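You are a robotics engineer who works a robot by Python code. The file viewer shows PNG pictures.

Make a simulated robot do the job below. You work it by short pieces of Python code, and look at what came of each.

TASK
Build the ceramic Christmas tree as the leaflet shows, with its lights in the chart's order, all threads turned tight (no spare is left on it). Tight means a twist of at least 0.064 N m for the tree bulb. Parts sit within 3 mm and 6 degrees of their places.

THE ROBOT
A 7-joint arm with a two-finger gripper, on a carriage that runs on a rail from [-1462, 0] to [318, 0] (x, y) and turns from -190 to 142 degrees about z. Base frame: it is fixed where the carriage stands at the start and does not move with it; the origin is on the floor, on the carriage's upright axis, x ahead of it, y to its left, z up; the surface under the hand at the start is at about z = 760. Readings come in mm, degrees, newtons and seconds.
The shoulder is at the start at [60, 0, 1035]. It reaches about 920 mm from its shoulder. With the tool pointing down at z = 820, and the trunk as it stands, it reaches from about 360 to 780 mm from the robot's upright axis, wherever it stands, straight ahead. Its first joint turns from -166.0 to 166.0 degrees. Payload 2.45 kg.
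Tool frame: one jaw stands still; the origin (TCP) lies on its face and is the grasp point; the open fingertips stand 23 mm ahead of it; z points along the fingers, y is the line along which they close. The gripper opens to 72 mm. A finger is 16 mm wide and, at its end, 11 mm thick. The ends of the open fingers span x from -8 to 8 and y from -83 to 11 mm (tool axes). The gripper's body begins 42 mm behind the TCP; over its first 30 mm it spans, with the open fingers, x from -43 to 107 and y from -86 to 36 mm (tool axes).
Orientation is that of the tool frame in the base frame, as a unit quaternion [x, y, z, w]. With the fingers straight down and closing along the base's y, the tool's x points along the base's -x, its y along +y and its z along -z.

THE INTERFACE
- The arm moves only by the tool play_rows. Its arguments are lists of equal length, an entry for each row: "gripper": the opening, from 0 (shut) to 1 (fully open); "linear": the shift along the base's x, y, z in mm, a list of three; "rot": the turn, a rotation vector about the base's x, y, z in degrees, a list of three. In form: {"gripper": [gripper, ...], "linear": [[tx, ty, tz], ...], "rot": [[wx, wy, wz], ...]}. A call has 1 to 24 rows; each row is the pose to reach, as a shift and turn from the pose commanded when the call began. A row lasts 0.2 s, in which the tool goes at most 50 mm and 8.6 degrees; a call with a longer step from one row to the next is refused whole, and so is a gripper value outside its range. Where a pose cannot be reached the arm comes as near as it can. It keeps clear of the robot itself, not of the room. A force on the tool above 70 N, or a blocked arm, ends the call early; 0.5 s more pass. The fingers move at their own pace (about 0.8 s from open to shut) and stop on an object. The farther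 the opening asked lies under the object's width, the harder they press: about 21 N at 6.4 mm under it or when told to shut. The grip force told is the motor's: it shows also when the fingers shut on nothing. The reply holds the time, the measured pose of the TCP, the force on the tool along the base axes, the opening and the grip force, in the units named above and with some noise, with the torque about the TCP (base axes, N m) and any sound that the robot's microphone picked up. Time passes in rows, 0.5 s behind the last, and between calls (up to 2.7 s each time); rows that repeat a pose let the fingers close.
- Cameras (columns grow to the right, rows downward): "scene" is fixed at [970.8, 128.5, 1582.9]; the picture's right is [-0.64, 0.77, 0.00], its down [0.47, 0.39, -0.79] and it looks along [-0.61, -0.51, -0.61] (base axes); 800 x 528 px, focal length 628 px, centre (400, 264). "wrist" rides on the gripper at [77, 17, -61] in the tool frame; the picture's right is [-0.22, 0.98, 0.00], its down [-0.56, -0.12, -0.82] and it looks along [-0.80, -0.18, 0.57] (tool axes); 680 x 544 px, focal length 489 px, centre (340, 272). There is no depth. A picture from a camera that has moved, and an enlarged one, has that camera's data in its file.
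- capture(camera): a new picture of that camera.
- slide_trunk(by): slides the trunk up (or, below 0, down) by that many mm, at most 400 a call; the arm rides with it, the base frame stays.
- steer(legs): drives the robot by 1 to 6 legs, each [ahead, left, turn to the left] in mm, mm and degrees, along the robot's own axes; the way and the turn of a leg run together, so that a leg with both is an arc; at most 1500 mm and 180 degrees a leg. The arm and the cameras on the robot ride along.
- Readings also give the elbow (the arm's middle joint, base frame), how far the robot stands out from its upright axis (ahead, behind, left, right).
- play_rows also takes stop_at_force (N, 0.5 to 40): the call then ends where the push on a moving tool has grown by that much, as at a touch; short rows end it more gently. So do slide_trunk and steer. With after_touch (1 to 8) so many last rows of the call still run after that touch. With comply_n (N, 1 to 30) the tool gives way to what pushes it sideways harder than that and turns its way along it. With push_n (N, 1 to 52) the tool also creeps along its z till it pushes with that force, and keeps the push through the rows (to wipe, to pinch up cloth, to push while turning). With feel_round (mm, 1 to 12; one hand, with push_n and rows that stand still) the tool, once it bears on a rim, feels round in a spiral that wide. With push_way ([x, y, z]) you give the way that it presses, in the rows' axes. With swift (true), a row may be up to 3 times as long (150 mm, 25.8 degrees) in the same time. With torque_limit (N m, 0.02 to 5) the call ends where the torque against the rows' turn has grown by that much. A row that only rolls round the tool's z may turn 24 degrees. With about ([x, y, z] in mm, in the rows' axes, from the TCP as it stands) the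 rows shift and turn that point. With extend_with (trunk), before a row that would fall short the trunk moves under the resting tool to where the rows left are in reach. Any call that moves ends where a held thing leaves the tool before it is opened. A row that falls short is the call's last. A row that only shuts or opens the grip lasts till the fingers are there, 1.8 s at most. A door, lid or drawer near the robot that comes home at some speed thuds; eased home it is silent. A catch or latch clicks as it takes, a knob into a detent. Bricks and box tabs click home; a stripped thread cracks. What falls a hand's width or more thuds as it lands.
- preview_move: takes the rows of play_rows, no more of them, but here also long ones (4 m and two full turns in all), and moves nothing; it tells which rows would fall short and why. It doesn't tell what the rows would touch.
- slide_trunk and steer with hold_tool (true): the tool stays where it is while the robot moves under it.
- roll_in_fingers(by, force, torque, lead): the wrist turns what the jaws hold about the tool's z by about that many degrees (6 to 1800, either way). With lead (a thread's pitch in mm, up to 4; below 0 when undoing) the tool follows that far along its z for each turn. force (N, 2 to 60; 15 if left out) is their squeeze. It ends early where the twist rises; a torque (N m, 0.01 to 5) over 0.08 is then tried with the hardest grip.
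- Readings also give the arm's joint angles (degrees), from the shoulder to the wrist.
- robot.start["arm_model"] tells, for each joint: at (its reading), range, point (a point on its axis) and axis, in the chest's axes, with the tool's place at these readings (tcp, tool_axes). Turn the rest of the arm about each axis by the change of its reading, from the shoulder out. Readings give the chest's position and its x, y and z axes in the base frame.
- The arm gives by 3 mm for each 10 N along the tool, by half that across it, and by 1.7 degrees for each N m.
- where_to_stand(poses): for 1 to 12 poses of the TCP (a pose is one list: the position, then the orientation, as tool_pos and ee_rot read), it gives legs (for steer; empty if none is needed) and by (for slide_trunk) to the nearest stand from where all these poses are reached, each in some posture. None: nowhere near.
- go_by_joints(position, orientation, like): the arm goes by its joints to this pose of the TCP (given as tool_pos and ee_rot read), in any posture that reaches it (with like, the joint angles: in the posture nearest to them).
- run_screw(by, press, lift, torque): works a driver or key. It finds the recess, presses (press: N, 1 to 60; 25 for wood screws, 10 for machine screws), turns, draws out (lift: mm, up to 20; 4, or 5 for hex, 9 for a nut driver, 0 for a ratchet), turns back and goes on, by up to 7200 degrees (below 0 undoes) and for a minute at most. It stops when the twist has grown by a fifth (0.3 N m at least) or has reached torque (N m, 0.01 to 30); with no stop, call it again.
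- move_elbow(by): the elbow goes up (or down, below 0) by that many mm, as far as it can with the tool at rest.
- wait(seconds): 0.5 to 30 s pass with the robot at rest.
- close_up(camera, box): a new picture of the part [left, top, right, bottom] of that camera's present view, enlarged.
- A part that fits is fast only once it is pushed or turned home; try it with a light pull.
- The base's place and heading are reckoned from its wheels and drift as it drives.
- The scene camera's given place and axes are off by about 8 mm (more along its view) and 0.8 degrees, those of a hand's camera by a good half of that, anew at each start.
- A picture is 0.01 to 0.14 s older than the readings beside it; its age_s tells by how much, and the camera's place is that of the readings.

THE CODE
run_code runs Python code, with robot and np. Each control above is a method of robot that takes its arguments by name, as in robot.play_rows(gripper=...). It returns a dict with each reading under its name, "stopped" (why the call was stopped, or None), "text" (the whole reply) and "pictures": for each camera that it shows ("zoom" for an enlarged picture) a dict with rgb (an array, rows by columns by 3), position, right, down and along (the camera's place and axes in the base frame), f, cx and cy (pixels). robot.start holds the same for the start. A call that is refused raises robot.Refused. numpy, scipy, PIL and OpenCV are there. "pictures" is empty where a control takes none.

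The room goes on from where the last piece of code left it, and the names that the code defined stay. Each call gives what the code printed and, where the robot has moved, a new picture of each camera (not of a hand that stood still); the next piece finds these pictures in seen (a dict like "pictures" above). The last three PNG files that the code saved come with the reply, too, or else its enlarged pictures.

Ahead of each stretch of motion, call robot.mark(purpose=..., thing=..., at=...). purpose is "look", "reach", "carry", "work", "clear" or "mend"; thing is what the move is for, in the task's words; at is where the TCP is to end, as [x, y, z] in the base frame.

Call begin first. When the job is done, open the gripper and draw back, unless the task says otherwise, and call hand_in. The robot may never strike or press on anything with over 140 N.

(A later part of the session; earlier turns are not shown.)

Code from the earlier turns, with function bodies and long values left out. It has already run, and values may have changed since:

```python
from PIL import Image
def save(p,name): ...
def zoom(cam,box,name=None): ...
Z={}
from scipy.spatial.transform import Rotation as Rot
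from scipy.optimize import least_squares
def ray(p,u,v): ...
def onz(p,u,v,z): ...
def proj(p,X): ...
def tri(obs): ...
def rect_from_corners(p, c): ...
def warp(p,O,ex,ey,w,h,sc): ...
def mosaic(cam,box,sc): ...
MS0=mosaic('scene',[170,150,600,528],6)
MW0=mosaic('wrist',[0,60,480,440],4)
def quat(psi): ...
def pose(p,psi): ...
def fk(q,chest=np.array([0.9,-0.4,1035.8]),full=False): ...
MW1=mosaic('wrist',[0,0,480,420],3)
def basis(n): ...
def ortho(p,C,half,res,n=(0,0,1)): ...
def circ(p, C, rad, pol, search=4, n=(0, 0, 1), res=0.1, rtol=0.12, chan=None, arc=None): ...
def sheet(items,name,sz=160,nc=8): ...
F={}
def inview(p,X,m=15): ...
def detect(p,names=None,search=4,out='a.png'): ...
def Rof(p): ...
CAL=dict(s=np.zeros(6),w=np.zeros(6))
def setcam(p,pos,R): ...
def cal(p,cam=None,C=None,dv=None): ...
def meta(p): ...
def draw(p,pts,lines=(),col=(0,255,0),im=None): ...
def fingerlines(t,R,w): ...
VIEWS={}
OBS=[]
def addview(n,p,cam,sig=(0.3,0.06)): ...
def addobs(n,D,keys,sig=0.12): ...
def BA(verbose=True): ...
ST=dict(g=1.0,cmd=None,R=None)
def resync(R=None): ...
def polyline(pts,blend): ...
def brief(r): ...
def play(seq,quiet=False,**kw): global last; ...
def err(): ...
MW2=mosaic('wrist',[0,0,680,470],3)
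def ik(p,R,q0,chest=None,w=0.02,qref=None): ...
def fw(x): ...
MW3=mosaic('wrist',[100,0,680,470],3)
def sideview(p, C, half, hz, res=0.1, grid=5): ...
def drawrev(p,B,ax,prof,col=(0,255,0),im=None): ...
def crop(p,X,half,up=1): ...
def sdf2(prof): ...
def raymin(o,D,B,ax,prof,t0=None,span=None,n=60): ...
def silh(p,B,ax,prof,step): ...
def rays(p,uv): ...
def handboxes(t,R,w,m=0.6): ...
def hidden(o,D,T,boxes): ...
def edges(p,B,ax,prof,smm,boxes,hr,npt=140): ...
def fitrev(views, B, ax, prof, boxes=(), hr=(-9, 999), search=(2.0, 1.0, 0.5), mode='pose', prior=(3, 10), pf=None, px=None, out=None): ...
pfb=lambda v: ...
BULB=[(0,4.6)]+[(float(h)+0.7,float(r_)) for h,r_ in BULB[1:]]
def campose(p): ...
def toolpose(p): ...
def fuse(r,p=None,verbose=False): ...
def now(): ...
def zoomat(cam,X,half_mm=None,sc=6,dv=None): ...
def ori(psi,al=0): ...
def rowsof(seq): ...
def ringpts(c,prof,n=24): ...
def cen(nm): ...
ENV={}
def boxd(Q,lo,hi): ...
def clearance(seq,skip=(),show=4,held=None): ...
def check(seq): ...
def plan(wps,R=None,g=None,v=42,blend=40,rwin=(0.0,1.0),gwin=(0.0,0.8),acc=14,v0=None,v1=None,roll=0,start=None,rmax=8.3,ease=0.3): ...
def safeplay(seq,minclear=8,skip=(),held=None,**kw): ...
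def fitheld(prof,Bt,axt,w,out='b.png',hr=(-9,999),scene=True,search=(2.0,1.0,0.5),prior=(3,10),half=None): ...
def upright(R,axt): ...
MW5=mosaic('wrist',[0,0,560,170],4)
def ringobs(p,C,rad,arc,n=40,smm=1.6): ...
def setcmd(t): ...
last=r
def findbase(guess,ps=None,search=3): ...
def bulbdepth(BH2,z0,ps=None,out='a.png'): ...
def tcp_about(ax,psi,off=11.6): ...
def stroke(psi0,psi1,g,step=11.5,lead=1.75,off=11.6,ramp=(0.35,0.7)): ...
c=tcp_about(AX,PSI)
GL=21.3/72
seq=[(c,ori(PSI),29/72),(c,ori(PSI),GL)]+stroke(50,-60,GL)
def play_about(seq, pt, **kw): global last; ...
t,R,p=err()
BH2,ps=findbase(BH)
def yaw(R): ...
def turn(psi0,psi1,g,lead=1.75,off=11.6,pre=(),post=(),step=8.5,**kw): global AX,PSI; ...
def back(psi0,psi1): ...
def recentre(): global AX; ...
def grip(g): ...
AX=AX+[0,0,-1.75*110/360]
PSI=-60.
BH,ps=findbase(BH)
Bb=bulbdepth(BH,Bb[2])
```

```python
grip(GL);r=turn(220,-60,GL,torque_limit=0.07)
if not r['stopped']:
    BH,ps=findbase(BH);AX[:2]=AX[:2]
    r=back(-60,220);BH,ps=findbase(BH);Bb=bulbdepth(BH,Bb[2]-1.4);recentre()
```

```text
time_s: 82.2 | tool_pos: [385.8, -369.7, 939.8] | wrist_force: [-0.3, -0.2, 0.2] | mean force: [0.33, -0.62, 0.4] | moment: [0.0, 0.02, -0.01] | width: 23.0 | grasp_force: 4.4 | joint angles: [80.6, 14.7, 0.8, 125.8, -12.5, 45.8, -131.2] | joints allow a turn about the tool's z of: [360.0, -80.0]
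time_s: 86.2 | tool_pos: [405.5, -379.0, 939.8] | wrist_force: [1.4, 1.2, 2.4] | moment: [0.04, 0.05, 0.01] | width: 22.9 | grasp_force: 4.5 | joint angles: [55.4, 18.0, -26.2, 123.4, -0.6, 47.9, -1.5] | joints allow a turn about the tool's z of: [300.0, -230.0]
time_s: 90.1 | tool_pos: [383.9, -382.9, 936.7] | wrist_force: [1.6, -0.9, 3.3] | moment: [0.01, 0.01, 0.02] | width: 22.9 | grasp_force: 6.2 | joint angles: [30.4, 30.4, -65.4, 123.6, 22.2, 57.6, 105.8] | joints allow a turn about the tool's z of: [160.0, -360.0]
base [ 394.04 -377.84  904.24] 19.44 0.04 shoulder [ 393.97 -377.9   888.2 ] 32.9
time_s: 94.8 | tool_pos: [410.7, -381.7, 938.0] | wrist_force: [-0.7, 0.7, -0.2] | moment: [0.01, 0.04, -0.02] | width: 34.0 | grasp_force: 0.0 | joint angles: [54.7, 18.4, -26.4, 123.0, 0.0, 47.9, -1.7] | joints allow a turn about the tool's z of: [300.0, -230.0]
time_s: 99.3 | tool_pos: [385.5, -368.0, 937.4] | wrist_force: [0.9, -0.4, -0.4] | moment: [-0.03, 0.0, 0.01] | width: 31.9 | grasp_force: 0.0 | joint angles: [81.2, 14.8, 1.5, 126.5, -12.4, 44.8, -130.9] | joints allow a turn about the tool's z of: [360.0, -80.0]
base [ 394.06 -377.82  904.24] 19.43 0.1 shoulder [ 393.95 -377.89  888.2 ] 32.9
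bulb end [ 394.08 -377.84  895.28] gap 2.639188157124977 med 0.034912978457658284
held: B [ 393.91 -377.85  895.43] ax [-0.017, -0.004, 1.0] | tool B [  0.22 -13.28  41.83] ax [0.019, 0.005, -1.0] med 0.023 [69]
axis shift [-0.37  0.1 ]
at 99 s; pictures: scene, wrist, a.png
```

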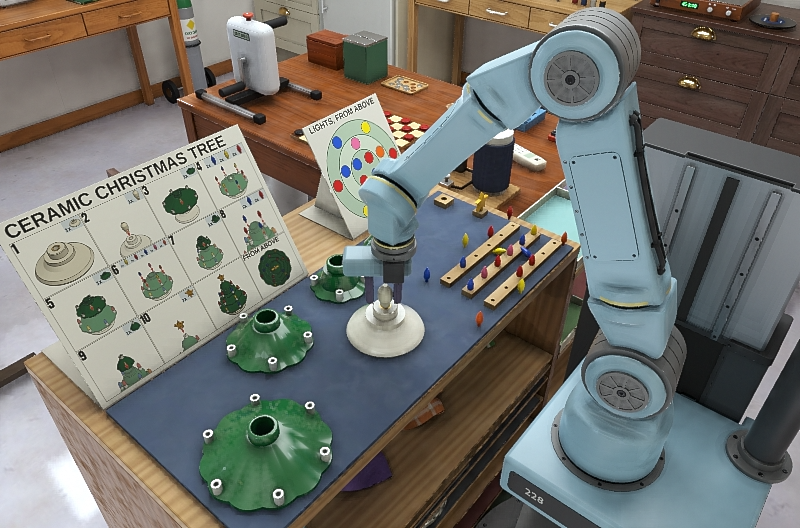

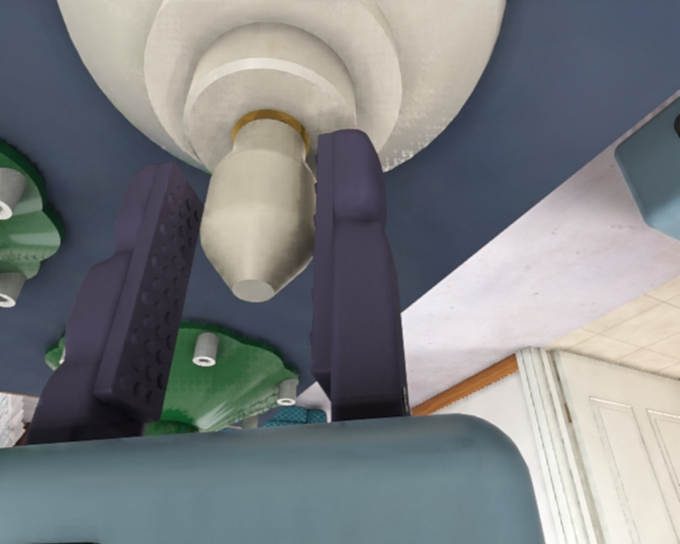

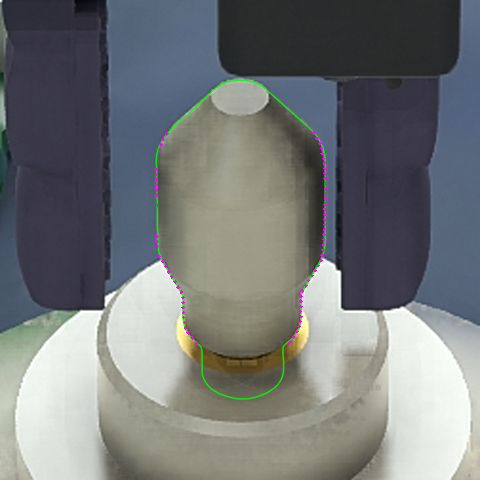

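```python
grip(GL);r=turn(220,-60,GL,lead=2.5,torque_limit=0.07)
if not r['stopped']:
    r=back(-60,220);BH,ps=findbase(BH);Bb=bulbdepth(BH,Bb[2]-1.9);recentre()
```

```text
time_s: 100.2 | tool_pos: [386.3, -368.4, 937.6] | wrist_force: [0.2, -0.2, 0.1] | mean force: [0.65, -0.84, -0.23] | moment: [0.01, 0.01, -0.02] | width: 23.1 | grasp_force: 6.0 | joint angles: [81.1, 14.9, 1.5, 126.2, -12.4, 44.9, -130.8] | joints allow a turn about the tool's z of: [360.0, -80.0]
time_s: 105.5 | tool_pos: [406.9, -380.0, 935.7] | wrist_force: [1.6, -0.2, -0.1] | moment: [-0.01, -0.05, -0.03] | width: 22.7 | grasp_force: 4.8 | joint angles: [54.6, 18.4, -27.3, 123.6, 0.4, 47.3, -2.4] | joints allow a turn about the tool's z of: [300.0, -230.0]
time_s: 111.4 | tool_pos: [383.5, -383.5, 935.8] | wrist_force: [0.9, -2.1, -0.2] | moment: [0.01, -0.01, -0.04] | width: 22.7 | grasp_force: 5.4 | joint angles: [30.4, 30.7, -65.7, 123.8, 23.0, 57.4, 105.0] | joints allow a turn about the tool's z of: [160.0, -360.0]
time_s: 116.0 | tool_pos: [410.5, -380.2, 934.6] | wrist_force: [-0.6, -0.7, 0.0] | moment: [0.01, -0.01, -0.03] | width: 34.4 | grasp_force: 0.1 | joint angles: [54.9, 18.7, -26.5, 123.4, 0.7, 47.0, -2.1] | joints allow a turn about the tool's z of: [300.0, -230.0]
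time_s: 120.4 | tool_pos: [385.0, -368.6, 935.8] | wrist_force: [0.7, 0.8, -0.8] | moment: [0.02, -0.01, 0.01] | width: 31.8 | grasp_force: 0.1 | joint angles: [81.7, 15.2, 1.9, 126.3, -12.6, 45.0, -130.6] | joints allow a turn about the tool's z of: [360.0, -80.0]
base [ 394.12 -378.45  904.24] 18.66 0.16 shoulder [ 393.38 -378.01  888.2 ] 32.92
bulb end [ 393.62 -377.87  893.38] gap 0.737126187146373 med 0.06767011998222472
held: B [ 393.38 -378.1   893.03] ax [-0.001, -0.0, 1.0] | tool B [ -0.03 -13.09  42.42] ax [0.001, 0.004, -1.0] med 0.021 [69]
axis shift [-0.31  0.41]
at 120 s; pictures: scene, wrist, a.png
```

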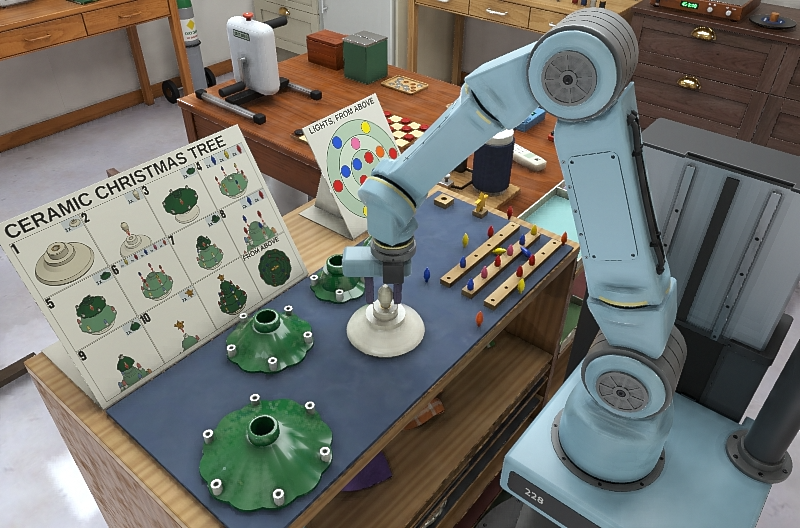

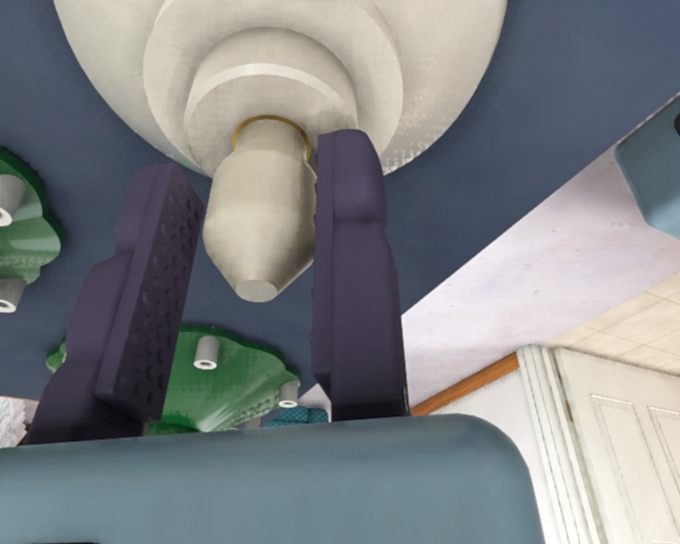

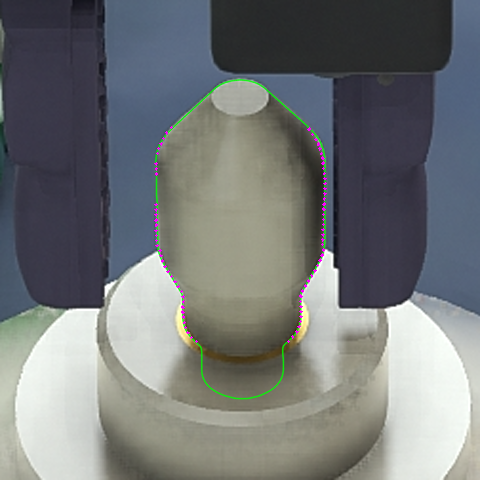

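```python
def twist(r):
    d=(np.array(r['tool_pos'])-AX)/1000;Fv=np.array(r.get('mean force',r['wrist_force']));return r['moment'][2]+d[0]*Fv[1]-d[1]*Fv[0]
GT=19.8/72
r=grip(GT);print('twist',twist(r))
for i in range(3):
    seq=stroke(PSI,PSI-80,GT,step=3.6,lead=2.5,ramp=(0.5,))
    r=play_about(seq,AX,torque_limit=0.09);print('twist',twist(r))
    if r['stopped']:break
    AX=AX+[0,0,-2.5*80/360];PSI-=80
    if twist(r)>0.06:break
t,R,p=now();print(yaw(R))
```

```text
time_s: 121.3 | tool_pos: [386.2, -368.6, 936.0] | wrist_force: [-0.5, 0.5, 0.3] | mean force: [-0.76, 1.16, 0.66] | moment: [0.01, 0.02, -0.03] | width: 22.4 | grasp_force: 10.6 | joint angles: [81.4, 15.3, 1.9, 126.1, -12.7, 45.1, -130.3] | joints allow a turn about the tool's z of: [360.0, -80.0]
twist -0.03349062428299399
time_s: 127.2 | tool_pos: [396.8, -367.2, 935.8] | wrist_force: [0.0, -0.4, -0.3] | moment: [-0.04, -0.02, -0.1] | width: 22.4 | grasp_force: 9.3 | joint angles: [72.1, 15.3, -7.2, 126.2, -8.7, 45.1, -74.6] | joints allow a turn about the tool's z of: [360.0, -140.0] | stopped in row 18: the torque grew by the amount asked; the commanded pose is now the measured one
!! stopped stopped in row 18: the torque grew by the amount asked; the commanded pose is now the measured one
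twist -0.10080791967643409
161.61585704562643
at 127 s; pictures: scene, wrist
```

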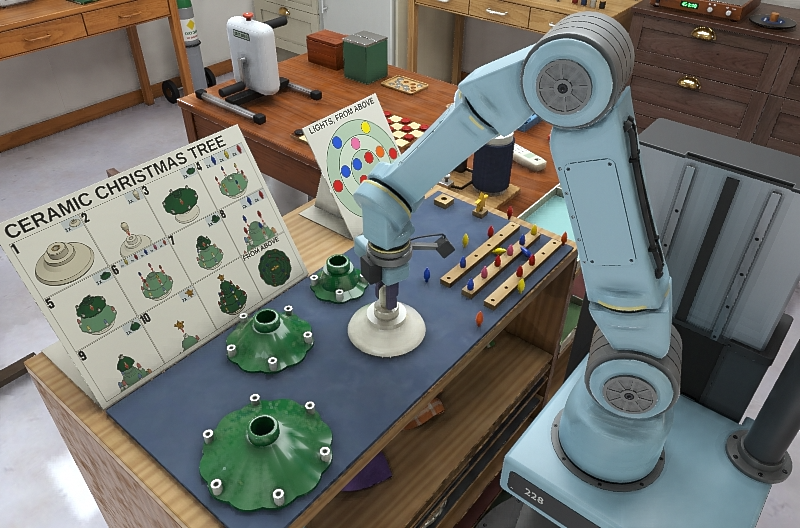

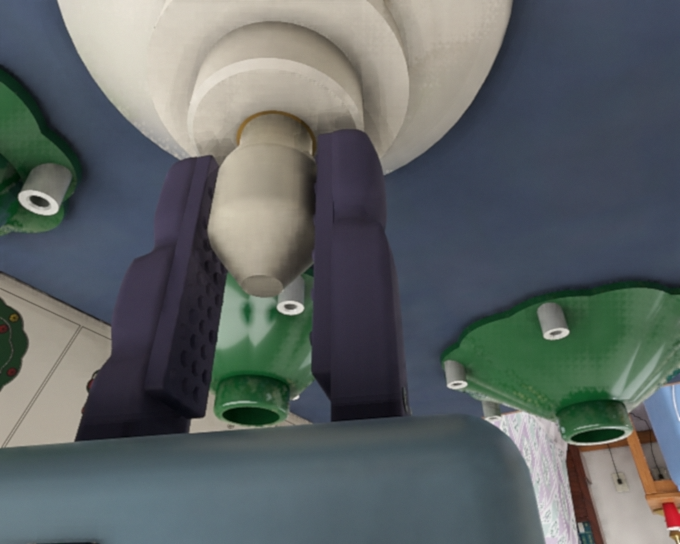

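```python
for i in range(4):
    r=robot.wait(seconds=0.5);last=r;print(r['moment'],r['wrist_force'],r.get('mean force'),round(yaw(Rot.from_quat(r['ee_rot'])),1),r['joint angles'][6])
ps=zoomat('scene',BH);save(ps,'a.png');pw=zoomat('wrist',BH+[0,0,5],25);save(pw,'b.png')
```

```text
[-0.03, 0.01, -0.08] [-0.4, -0.2, -0.2] [0.19, -0.65, -0.26] 161.6 -74.6
[-0.03, -0.02, -0.02] [0.0, 0.6, 0.6] [0.11, 0.12, 0.08] 161.6 -74.6
[0.01, 0.01, -0.02] [-0.2, 0.0, -0.3] [0.12, 0.19, -0.09] 161.7 -74.7
[-0.01, -0.04, 0.0] [0.4, -1.4, 0.3] [0.04, -0.22, -0.27] 161.7 -74.7
at 129 s; pictures: scene, wrist, a.png, b.png
```

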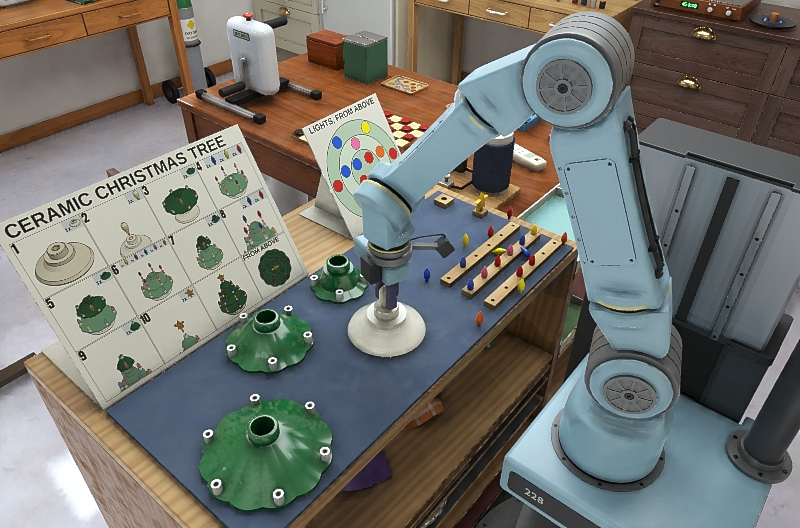

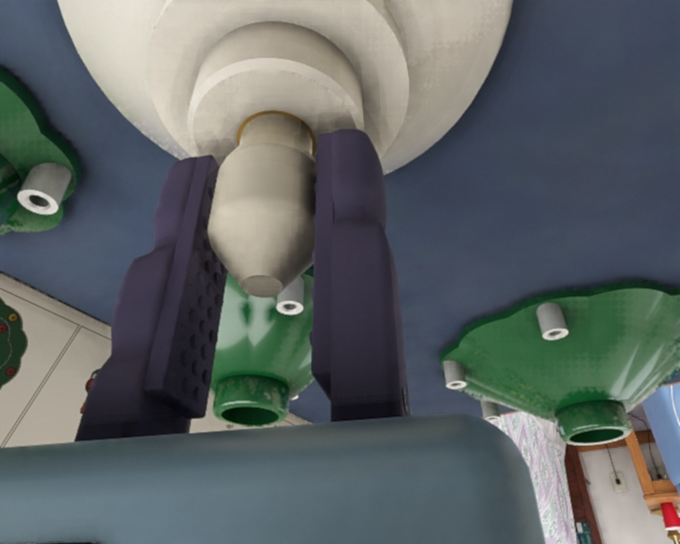

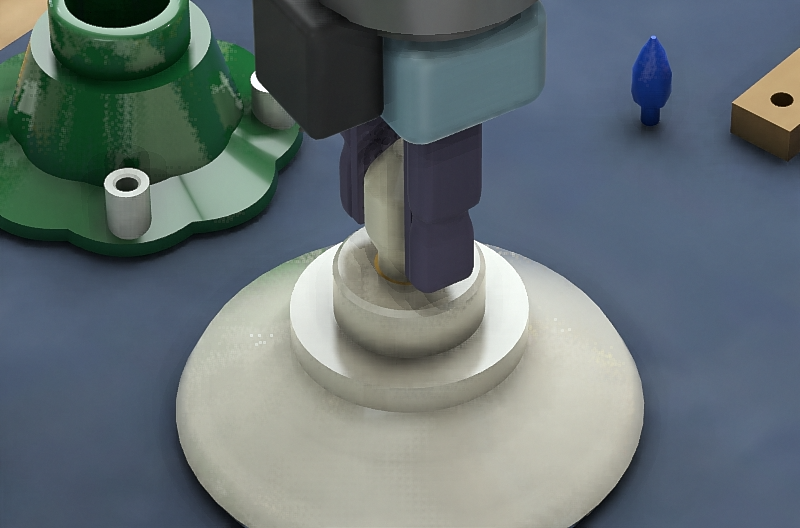

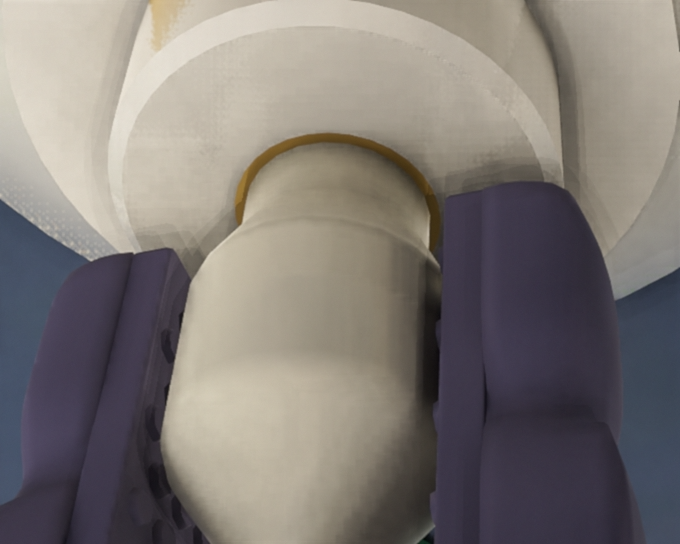

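```python
t,R,p=now();PSI=161.65;ST['cmd']=t.copy();ST['R']=ori(PSI);AX=t-ori(PSI).apply([0,11.6,0])
seq=[(tcp_about(AX,PSI-a),ori(PSI-a),GT) for a in(1,2,3,4)]
r=play(seq);print('twist',twist(r));PSI-=4
```

```text
time_s: 130.2 | tool_pos: [397.3, -367.4, 935.7] | wrist_force: [-0.4, -0.8, 0.3] | moment: [0.03, 0.03, 0.13] | width: 22.4 | grasp_force: 10.0 | joint angles: [71.5, 15.4, -7.9, 126.2, -8.4, 45.0, -71.6] | joints allow a turn about the tool's z of: [360.0, -150.0]
twist 0.13062791369847543
at 130 s; pictures: scene, wrist
```

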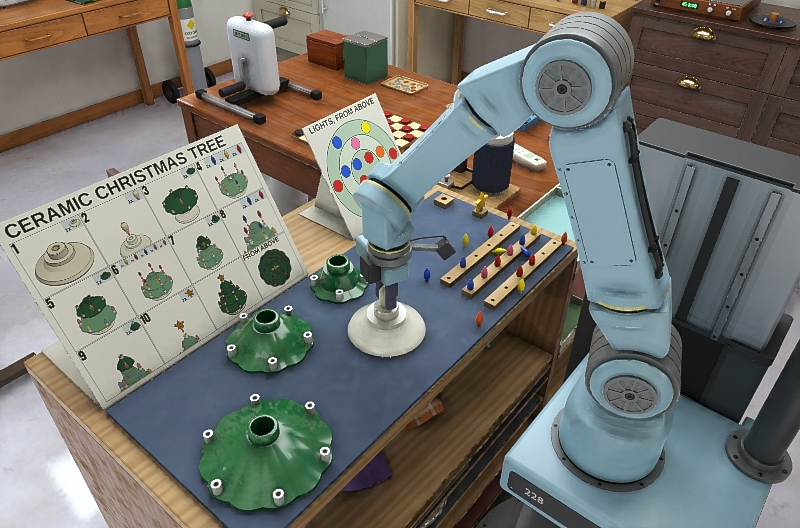

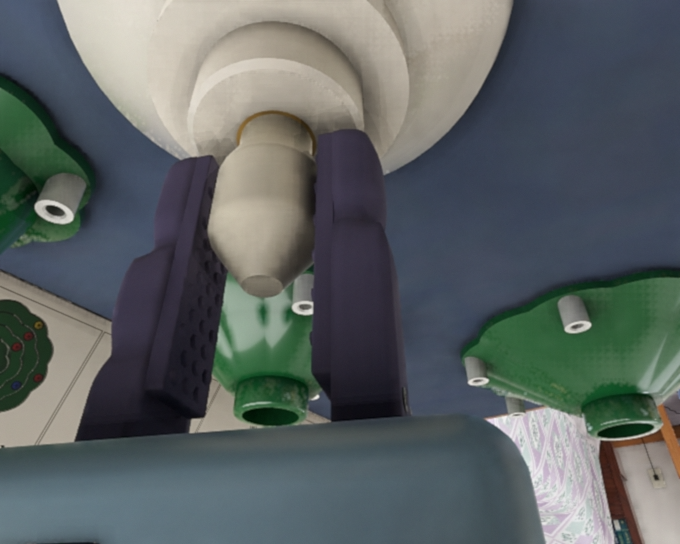

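```python
s0=cal(MS0);ZM=848.5
for nm in('t1','t2','t3'):
    c=cen(nm);Xs=np.array([F[k]['X'] for k in F if k.startswith(nm+'s')]);print(nm,c,np.hypot(*(Xs-c)[:,:2].T),np.degrees(np.arctan2(*(Xs-c)[:,1::-1].T)))
    d=circ(s0,[c[0],c[1],904],16.2,1,2.5,rtol=0.08);o=s0['position'];u=d['X']-o;s=((c-o)[:2]@u[:2])/(u[:2]@u[:2]);print('  bore',d['r'],d['rms'],o+s*u)
Image.fromarray(np.hstack([sideview(s0,cen(nm),34,(840,935),0.14) for nm in('t1','t2','t3')])).save('a.png')
w=cal(MW5,dv=VIEWS['W5']['dv'])
Image.fromarray(np.hstack([sideview(w,cen(nm),40,(850,925),0.14) for nm in('t1','t2')])).save('b.png')
```

```text
t1 [ 682.79 -344.9   871.25] [82.85 82.86 82.88 82.85 82.88 82.84] [  -0.01   59.97  119.97  180.   -120.02  -60.03]
  bore 15.939869742084083 0.017423852655594853 [ 682.79 -344.9   906.16]
t2 [ 537.96 -504.62  871.25] [63.85 63.83 63.86 63.78 63.88] [  53.97  125.99 -162.02  -90.05  -18.04]
  bore 15.93583003855488 0.024587251268764952 [ 537.97 -504.63  906.2 ]
t3 [ 358.19 -519.62  871.25] [44.94 44.84 44.89 44.91] [  44.95  135.06 -135.15  -45.  ]
  bore 15.904976717722821 0.034136768513138786 [ 358.19 -519.62  906.14]
at 130 s; pictures: a.png, b.png
```

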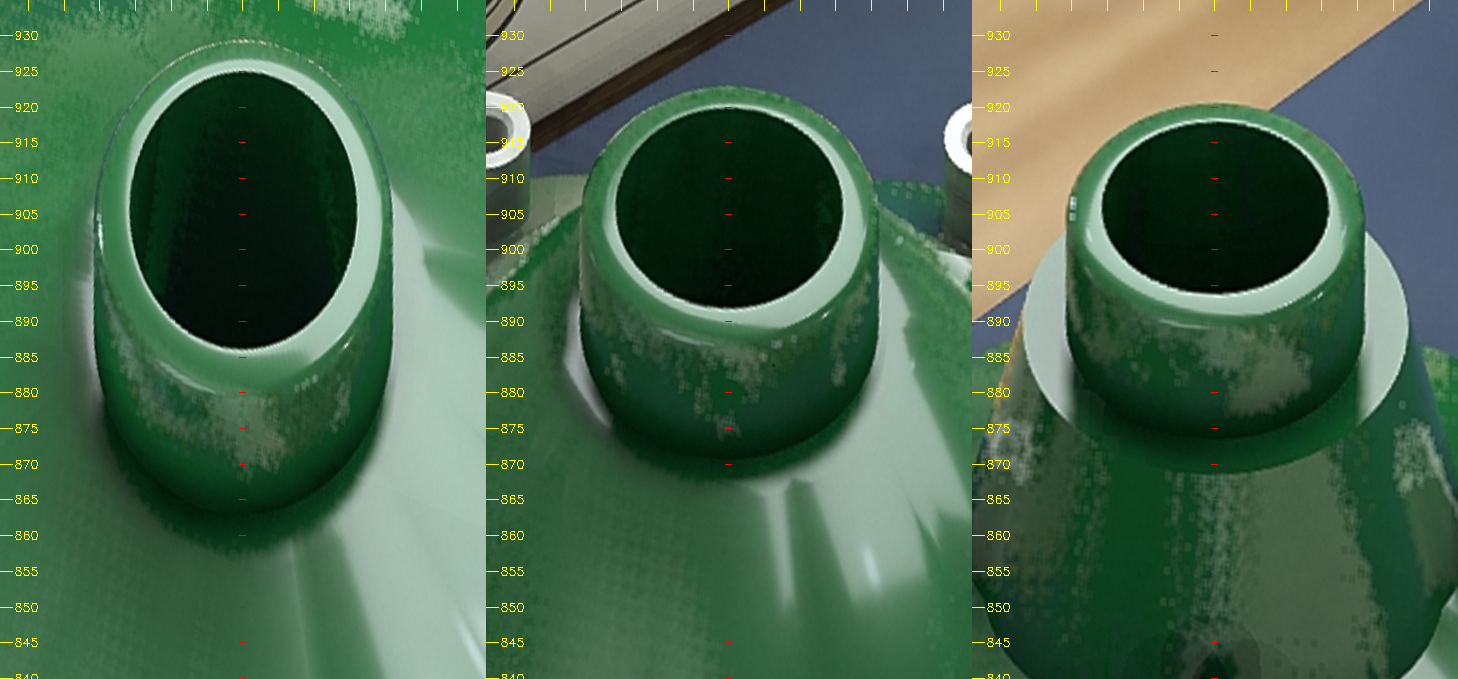

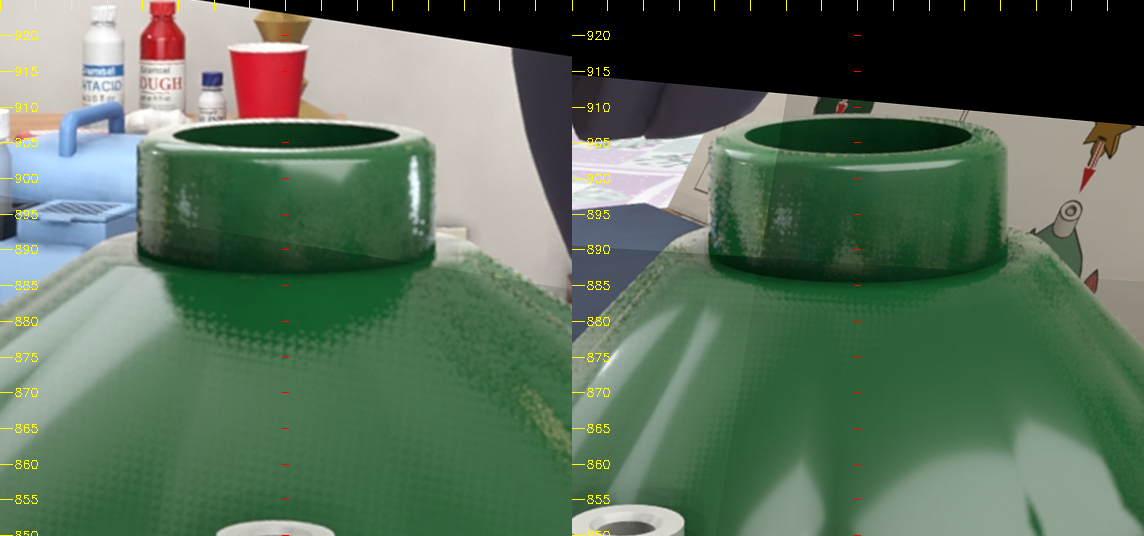

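```python
TC={nm:np.r_[cen(nm)[:2],906.2] for nm in('t1','t2','t3')}
ENV['bulb']=ringpts([*BH[:2],893],[(52.4,4.2),(41,12),(26,12)])
c0=ST['cmd'].copy();R0=ST['R'];yo=R0.apply([0,1,0])
seq=[(c0+0.5*yo,R0,29/72),(c0+3.5*yo,R0,33/72)]
Rg=ori(180);Tg=TC['t1']-Rg.apply([0,-20.9-3,9.3])
seq+=plan([c0+3.5*yo+[0,0,62],Tg+[0,0,75],Tg],R=Rg,g=53/72,start=seq[-1],blend=45,rwin=(0.25,0.7),gwin=(0.3,0.7),v1=3,acc=12)
robot.mark(purpose='reach',thing='large tier',at=Tg.tolist())
ENV['t1']=ringpts([*TC['t1'][:2],ZM],[(57.8,20.9),(42,26),(23,90),(23,77)],48)
safeplay(seq,minclear=1.5);t,R,p=err()
```

```text
clear [('bulb', (0.2, 'fixed', 0)), ('t1', (2.0, 'fixed', 14)), ('base', (8.1, 'fixed', 0)), ('mat', (44.0, 'fixed', 14))]
preview 15 every row is in reach
Traceback (most recent call last):
  File "code53", line 9, in <module>
    safeplay(seq,minclear=1.5);t,R,p=err()
    ~~~~~~~~^^^^^^^^^^^^^^^^^^
  File "code31", line 17, in safeplay
    if not check(seq) or c<minclear: raise RuntimeError('not played')
                                     ^^^^^^^^^^^^^^^^^^^^^^^^^^^^^^^^
RuntimeError: not played
at 130 s; pictures: scene, wrist
```

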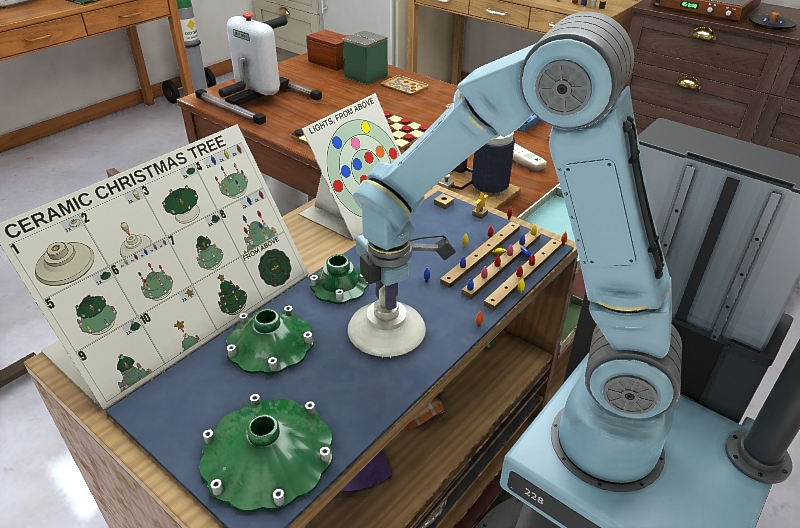

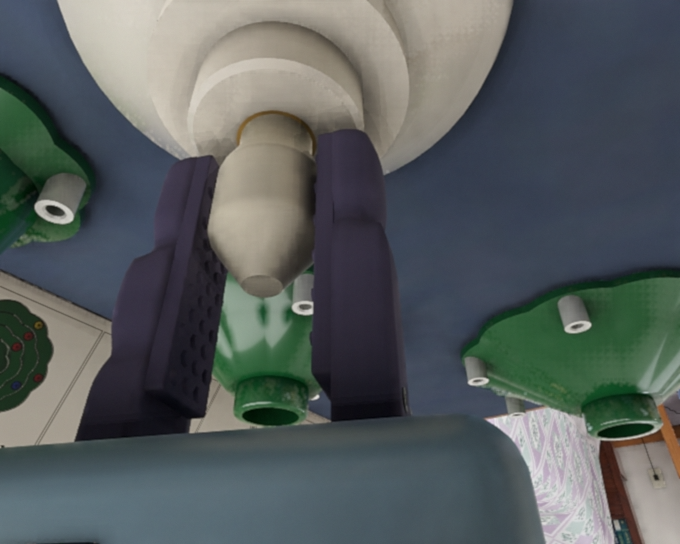

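```python
def safeplay(seq,minclear=8,skip=(),held=None,frm=0,**kw):
    c=clearance(seq[frm:],skip,held=held)
    if not check(seq) or c<minclear: raise RuntimeError('not played')
    return play(seq,**kw)
seq=seq[:2]
seq+=plan([c0+3.5*yo+[0,0,66],Tg+[0,0,75],Tg],R=Rg,g=53/72,start=seq[-1],blend=(30,45),rwin=(0.3,0.7),gwin=(0.3,0.7),v1=3,acc=11)
safeplay(seq,minclear=1.5,frm=1);t,R,p=err()
```

```text
clear [('t1', (2.0, 'fixed', 14)), ('bulb', (3.2, 'fixed', 0)), ('base', (8.1, 'fixed', 0)), ('mat', (44.0, 'fixed', 14))]
preview 16 every row is in reach
time_s: 134.0 | tool_pos: [683.2, -319.8, 914.6] | wrist_force: [0.3, 0.7, 0.3] | moment: [0.01, 0.0, -0.04] | width: 53.1 | grasp_force: 0.0 | joint angles: [44.4, 29.2, 3.7, 106.6, -15.9, 51.6, -53.1] | joints allow a turn about the tool's z of: [350.0, -150.0]
at [ 683.36 -319.71  913.97] pos err [ 0.57  1.29 -1.53] rot err [ 0.17 -0.11  0.24]
at 134 s; pictures: scene, wrist
```

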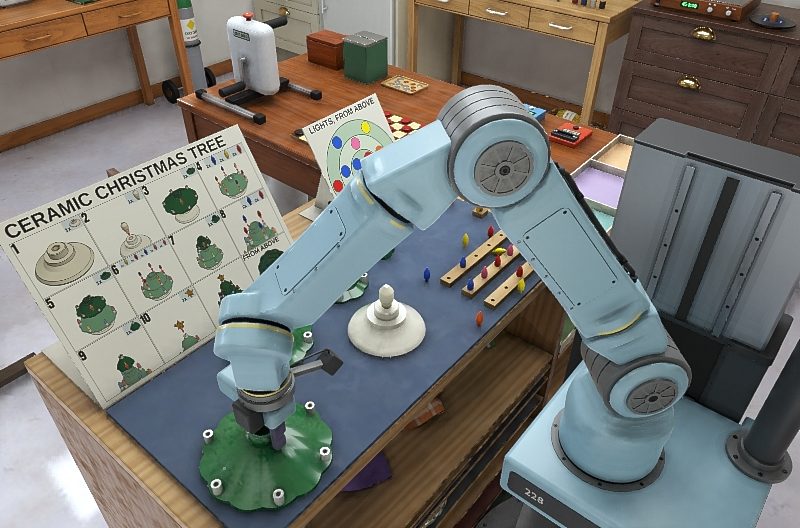

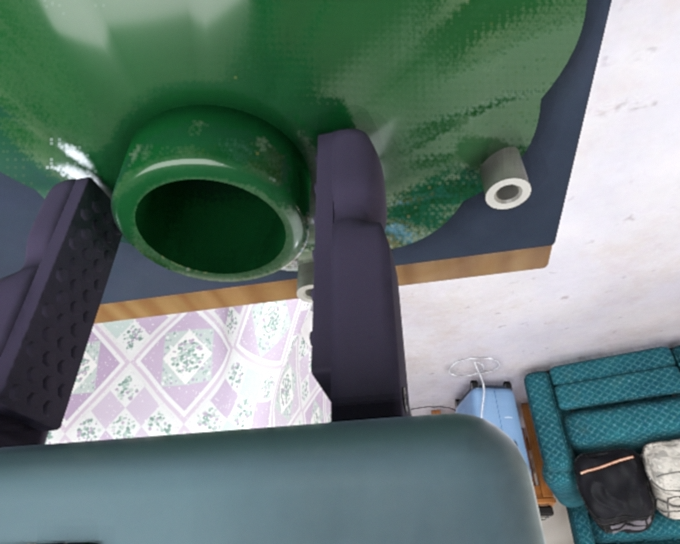

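```python
def circ3(p,C,rad,pol,search=3,n=(0,0,1),arc=None,rtol=0.06,chan=None):
    d=circ(p,C,rad,pol,search,n,rtol=rtol,arc=arc,chan=chan);o=np.array(p['position']);d['X3']=o+(d['X']-o)*rad/d['r'];return d
pw=zoomat('wrist',TC['t1'],30);d=circ3(pw,TC['t1'],15.93,1);print(d['X'],d['r'],d['rms'],d['X3']-TC['t1'])
pw2=zoomat('wrist',F['t1s60']['X'],15);d2=circ3(pw2,F['t1s60']['X'],6.65,-1);print(d2['X']-F['t1s60']['X'],d2['r'],d2['rms'],d2['X3']-F['t1s60']['X'])
sheet([('bore',d['vis']),('s60',d2['vis'])],'b.png',320)
t,R,p=now();print('collar in tool',R.inv().apply(d['X3']-t),R.inv().apply(d['X']-t))
BH,ps=findbase(BH);Bb=bulbdepth(BH,893)
```

```text
[ 684.43 -344.85  906.2 ] 16.015745687381497 0.02848662960989345 [1.23 0.29 0.37]
[1.73 0.45 0.  ] 6.627227872235629 0.02419310842299042 [ 2.13  0.55 -0.36]
collar in tool [ -0.55 -24.93   7.33] [ -0.95 -25.17   7.7 ]
base [ 392.09 -376.94  904.24] 19.44 0.04 shoulder [ 392.   -377.02  888.2 ] 32.93
bulb end [ 392.08 -376.92  892.93] gap 0.28739898235767214 med 0.04937181674422644
at 134 s; pictures: b.png, a.png
```

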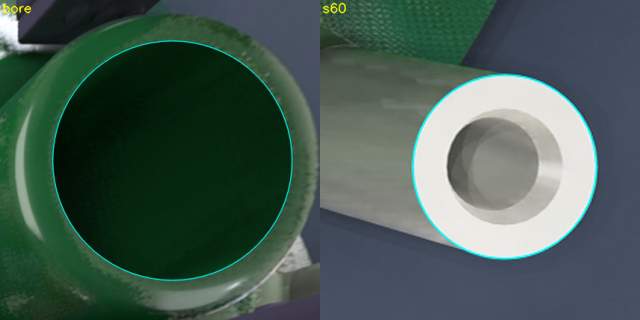

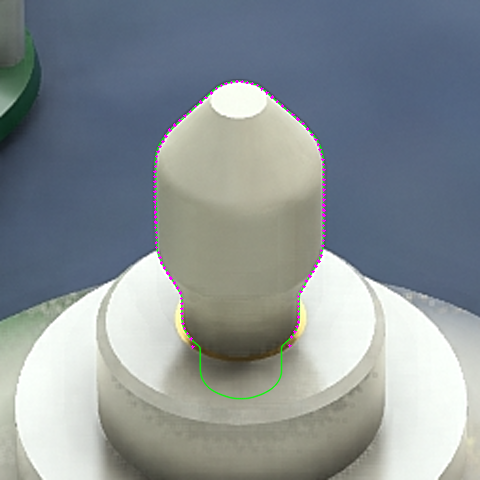

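```python
def addwrist(name,obs,sig=0.12):
    t,R,p=now();m=meta(p);m['f']=488.6;VIEWS[name]=dict(p=m,cam='wrist',sig=(0.6,0.1))
    for q,k,uv in obs:
        OBS.append((name,k,np.array([340+(uv[0]-q['cx'])*488.6/q['f'],272+(uv[1]-q['cy'])*488.6/q['f']]),sig))
F['t1bore']=dict(X=TC['t1'].copy(),r=15.93,pol=1,n=(0,0,1));OBS.append(('S0','t1bore',circ(cal(MS0),TC['t1'],15.93,1,2)['uv'],0.1))
addwrist('W7',[(pw,'t1bore',d['uv']),(pw2,'t1s60',d2['uv'])])
Tg=ST['cmd']+ST['R'].apply([-0.7,-4.4,-1.5])
robot.mark(purpose='reach',thing='large tier',at=Tg.tolist())
play([(Tg+ST['R'].apply([0,1.2,0]),Rg,49/72),(Tg,Rg,45/72),(Tg,Rg,34/72),(Tg,Rg,34/72)])
def sockets(nm,R_,angs,C,yaw0=0,Rm=None):
    Rm=np.eye(3) if Rm is None else Rm
    return {a:np.array(C)+Rm@np.array([R_*np.cos(np.radians(a+yaw0)),R_*np.sin(np.radians(a+yaw0)),-34.95]) for a in angs}
TIER={'t1':(82.9,list(range(0,360,60))),'t2':(63.88,[54,126,198,270,342]),'t3':(44.92,[45,135,225,315])}
def fittier(nm,C,Rm=None,use=None,search=3,out='a.png',zprior=3.0,wrist=False,tilt=3):
    # C: centre of the collar's top
    R_,angs=TIER[nm];Rm=np.eye(3) if Rm is None else Rm;C=np.array(C,float);S=sockets(nm,R_,angs,C,0,Rm)
    views=[zoomat('scene',C-[0,0,32],R_*0.98+10)];obs=[];it=[]
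    t,R,_=now();bx=handboxes(t,R.as_matrix(),last['width'],m=3)
    if wrist: views.append(zoomat('wrist',C,sc=1.01))
    for p in views:
        for a,X in S.items():
            if use is not None and a not in use: continue
            if not inview(p,X,8):continue
            o=np.array(p['position'])[None];D=X-o;T=np.linalg.norm(D,axis=1);
            if hidden(o,D/T[:,None],T,bx)[0]:continue
            d=circ(p,X,6.65,-1,search,Rm[:,2],rtol=0.04);ok=d['rms']<0.11 and abs(d['r']-6.65)<0.2;it.append((f"{a} {d['r']:.2f} {d['rms']:.2f} {'ok' if ok else '--'}",d['vis']))
            if ok:obs.append((p,a,d['uv']))
    def un(x):return C+x[:3],Rot.from_rotvec(np.radians(x[3:])).as_matrix()@Rm
    def res(x):
        c,M=un(x);S=sockets(nm,R_,angs,c,0,M)
        return np.r_[np.concatenate([(proj(p,S[a])-uv)*((S[a]-p['position'])@p['along'])/p['f']/(0.04 if p is views[0] else 0.4) for p,a,uv in obs]),x[:2]/10,x[2]/zprior,x[3:5]/tilt,x[5]/10]
    f=least_squares(res,np.zeros(6),loss='soft_l1');c,M=un(f.x);sd=np.sqrt(np.diag(np.linalg.inv(f.jac.T@f.jac)))
    if out:sheet(it,out,140)
    print(nm,'n',len(obs),'C',c,'rot',np.degrees(Rot.from_matrix(M).as_rotvec()),'sd',sd,'cost',round(f.cost,1));return c,M
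c1,M1=fittier('t1',TC['t1'])
```

```text
time_s: 135.1 | tool_pos: [683.2, -322.2, 915.6] | wrist_force: [0.0, 1.1, 0.7] | mean force: [-0.97, -0.62, 0.2] | moment: [0.09, 0.02, 0.07] | width: 40.8 | grasp_force: 20.8 | joint angles: [44.7, 29.3, 3.7, 106.0, -16.1, 52.2, -53.6] | joints allow a turn about the tool's z of: [350.0, -150.0]
t1 n 4 C [ 682.7  -344.68  905.63] rot [-0.02  0.01 -0.03] sd [0.09 0.15 0.24 0.05 0.06 0.03] cost 0.0
at 135 s; pictures: scene, wrist, a.png
```

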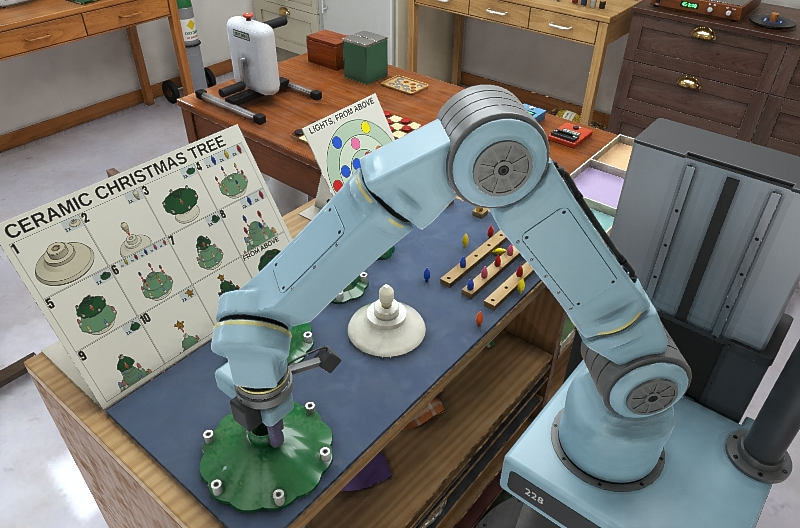

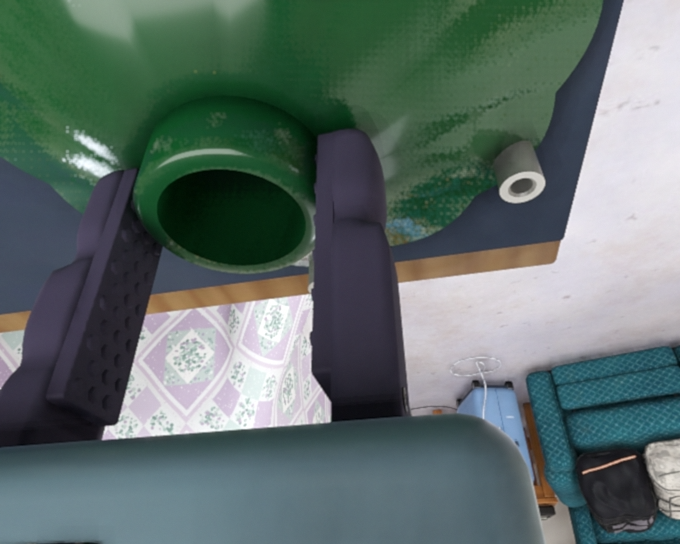

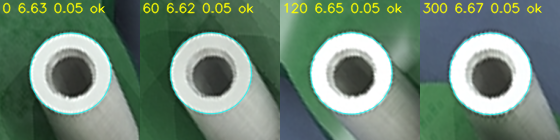

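```python
TIER={'t1':(82.86,list(range(0,360,60))),'t2':(63.84,[54,126,198,270,342]),'t3':(44.9,[45,135,225,315])}
c0=ST['cmd'].copy();dxy=np.r_[BH[:2]-TC['t1'][:2],0]
hov=912.5-ZM
seq=plan([c0+[0,0,118],c0+dxy+[0,0,116],c0+dxy+[0,0,hov]],v=38,acc=9,blend=(70,14),v1=3)
print([(q[0]-c0+[*TC['t1'][:2],ZM]-[*BH[:2],0]).round(0).tolist() for q in seq])
robot.mark(purpose='carry',thing='large tier',at=(c0+dxy+[0,0,40]).tolist())
safeplay(seq,skip=('t1',));t,R,p=err()
c1,M1=fittier('t1',TC['t1']+dxy+[0,0,hov],zprior=1.0);print(c1[:2]-BH[:2])
```

```text
[[291.0, 32.0, 854.0], [291.0, 32.0, 868.0], [291.0, 32.0, 890.0], [288.0, 32.0, 921.0], [269.0, 30.0, 952.0], [236.0, 26.0, 965.0], [199.0, 22.0, 966.0], [163.0, 18.0, 966.0], [126.0, 14.0, 965.0], [90.0, 10.0, 965.0], [53.0, 6.0, 965.0], [17.0, 2.0, 965.0], [0.0, 0.0, 947.0], [0.0, 0.0, 927.0], [0.0, 0.0, 915.0], [0.0, 0.0, 912.0]]
clear [('bulb', (15.4, 'moving', 15)), ('mat', (50.7, 'fixed', 0)), ('base', (53.4, 'moving', 15))]
preview 16 every row is in reach
time_s: 138.7 | tool_pos: [393.3, -357.8, 979.8] | wrist_force: [0.0, 0.2, -4.0] | moment: [0.09, -0.01, -0.03] | width: 40.8 | grasp_force: 21.1 | joint angles: [69.4, 9.7, -10.3, 124.3, -11.7, 54.2, -95.7] | joints allow a turn about the tool's z of: [360.0, -80.0]
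at [ 393.21 -356.88  980.34] pos err [ 0.42  0.56 -0.66] rot err [ 0.33 -0.11  0.21]
t1 n 5 C [ 393.55 -377.21  970.8 ] rot [ 0.15  0.   -0.01] sd [0.16 0.14 0.18 0.03 0.03 0.02] cost 0.4
[ 1.46 -0.27]
at 139 s; pictures: scene, wrist, a.png
```

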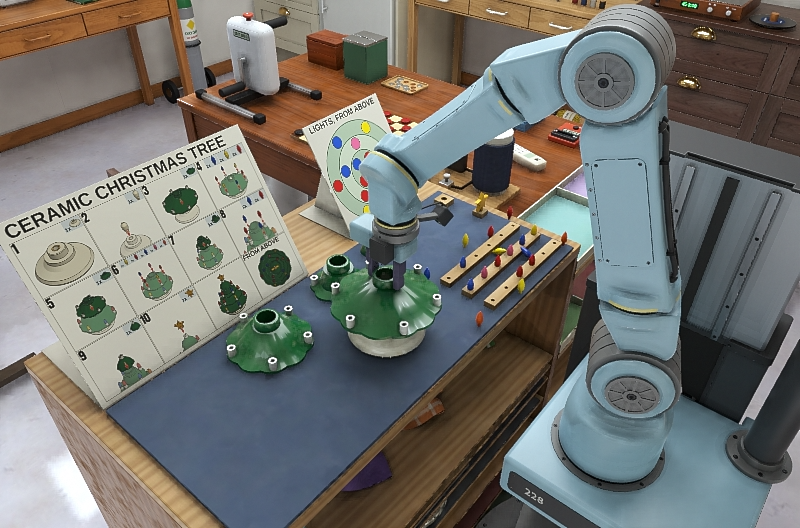

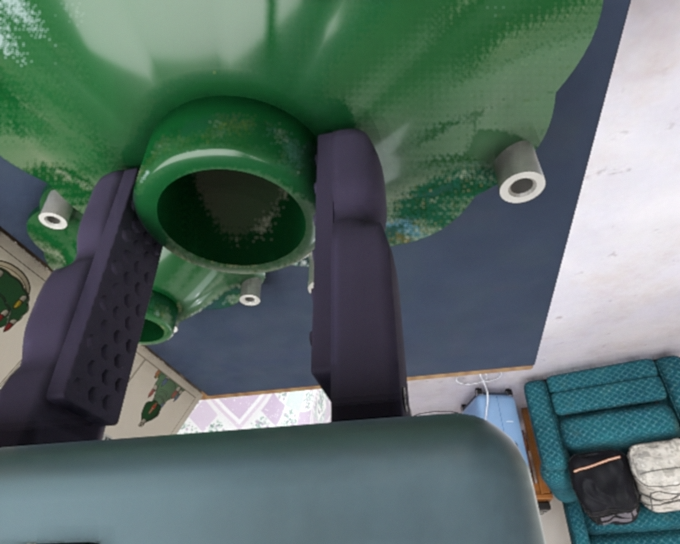

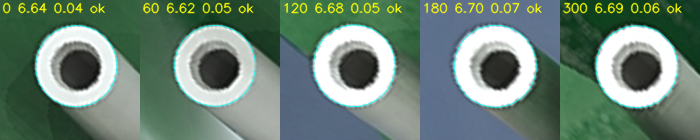

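```python
def lower(dxy,zs,force,**kw):
    c0=ST['cmd'].copy();Rk=ST['R'];d=np.r_[dxy[:2],0]
    seq=[(c0+d+[0,0,-z],Rk,ST['g']) for z in zs];r=play(seq,stop_at_force=force,**kw)
    if r['stopped']:
        ST['R']=Rk;ST['cmd']=np.r_[(c0+d)[:2],ST['cmd'][2]]
    print('went down',round(c0[2]-ST['cmd'][2],1));return r
r=lower([-1.4,0.15],[2,5,7.5,10,13,16,19,21.5,23,24.2,25.4,26.6,27.8,29],8)
c1,M1=fittier('t1',[*BH[:2],946.2],zprior=3.0);print(c1[:2]-BH[:2])
```

```text
time_s: 142.2 | tool_pos: [392.2, -357.0, 955.4] | wrist_force: [0.2, 0.8, -2.1] | moment: [0.01, 0.02, -0.04] | width: 40.8 | grasp_force: 20.8 | joint angles: [72.6, 12.1, -7.0, 126.5, -10.3, 48.5, -94.0] | joints allow a turn about the tool's z of: [360.0, -90.0] | stopped in row 14: the force on the tool changed by as much as was asked; the commanded pose now lies on the row's line, as far along as the tool got
!! stopped stopped in row 14: the force on the tool changed by as much as was asked; the commanded pose now lies on the row's line, as far along as the tool got
went down 25.6
t1 n 5 C [ 392.47 -377.62  946.05] rot [ 0.08  0.01 -0.01] sd [0.17 0.14 0.2  0.03 0.03 0.02] cost 0.2
[ 0.37 -0.68]
at 142 s; pictures: scene, wrist, a.png
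```

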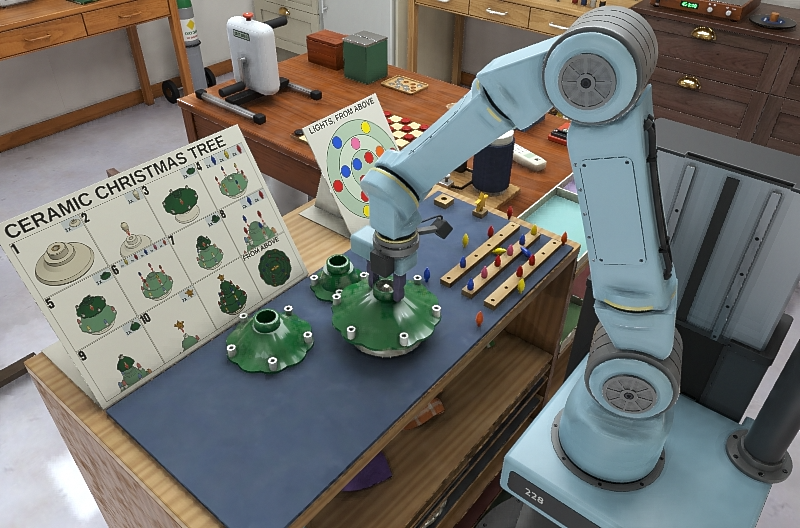

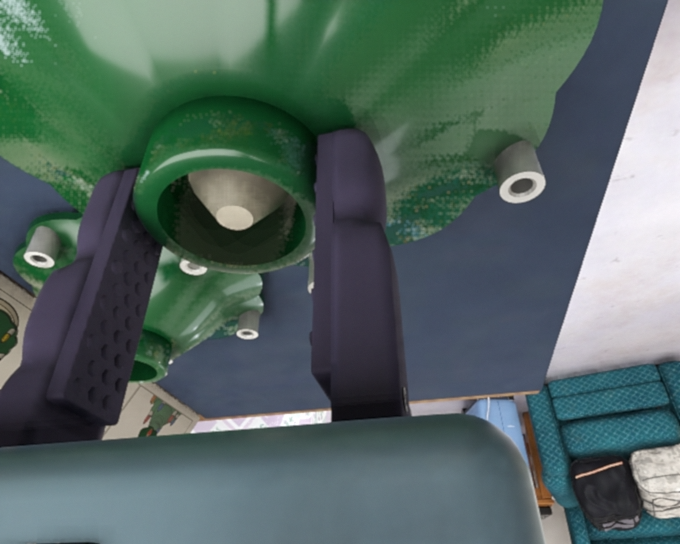

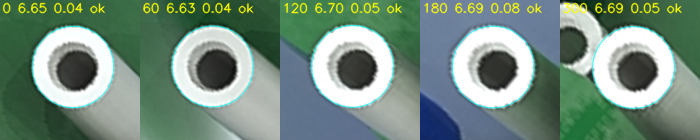

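```python
sd=BA(False);print(CAL['s'],CAL['w'],F['r1h1']['X'],F['t1bore']['X'],F['basehole']['X'])
s0=cal(MS0);w0c=cal(MW0,dv=VIEWS['W0']['dv']);w1c=cal(MW1,dv=VIEWS['W1']['dv']);w2c=cal(MW2,dv=VIEWS['W2']['dv']);w3c=cal(MW3,dv=VIEWS['W3']['dv'])
Xb=tri([(cal(Z['lights']),176,289),(w3c,(603-100)*3,281*3)]);print(Xb)
Xy=tri([(cal(Z['lights']),303,176),(w0c,1188,719)]);print(Xy)
Image.fromarray(np.hstack([sideview(s0,Xy[0],12,(842,892),0.07,2),sideview(w0c,Xy[0],12,(842,892),0.07,2),sideview(s0,Xb[0],12,(842,892),0.07,2),sideview(w3c,Xb[0],12,(842,892),0.07,2)])).save('a.png')
```

```text
[ 7.21  0.29  3.9   0.15  0.42 -0.36] [-2.86  2.43  0.08 -0.3  -0.16 -0.12] [  -1.37 -370.76  860.04] [ 683.6  -344.71  906.17] [ 377.62 -381.75  904.19]
(array([ 246.16, -404.54,  881.18]), [0.07, 0.07])
(array([ 111.74, -412.12,  881.84]), [0.49, 0.49])
at 142 s; pictures: a.png
```

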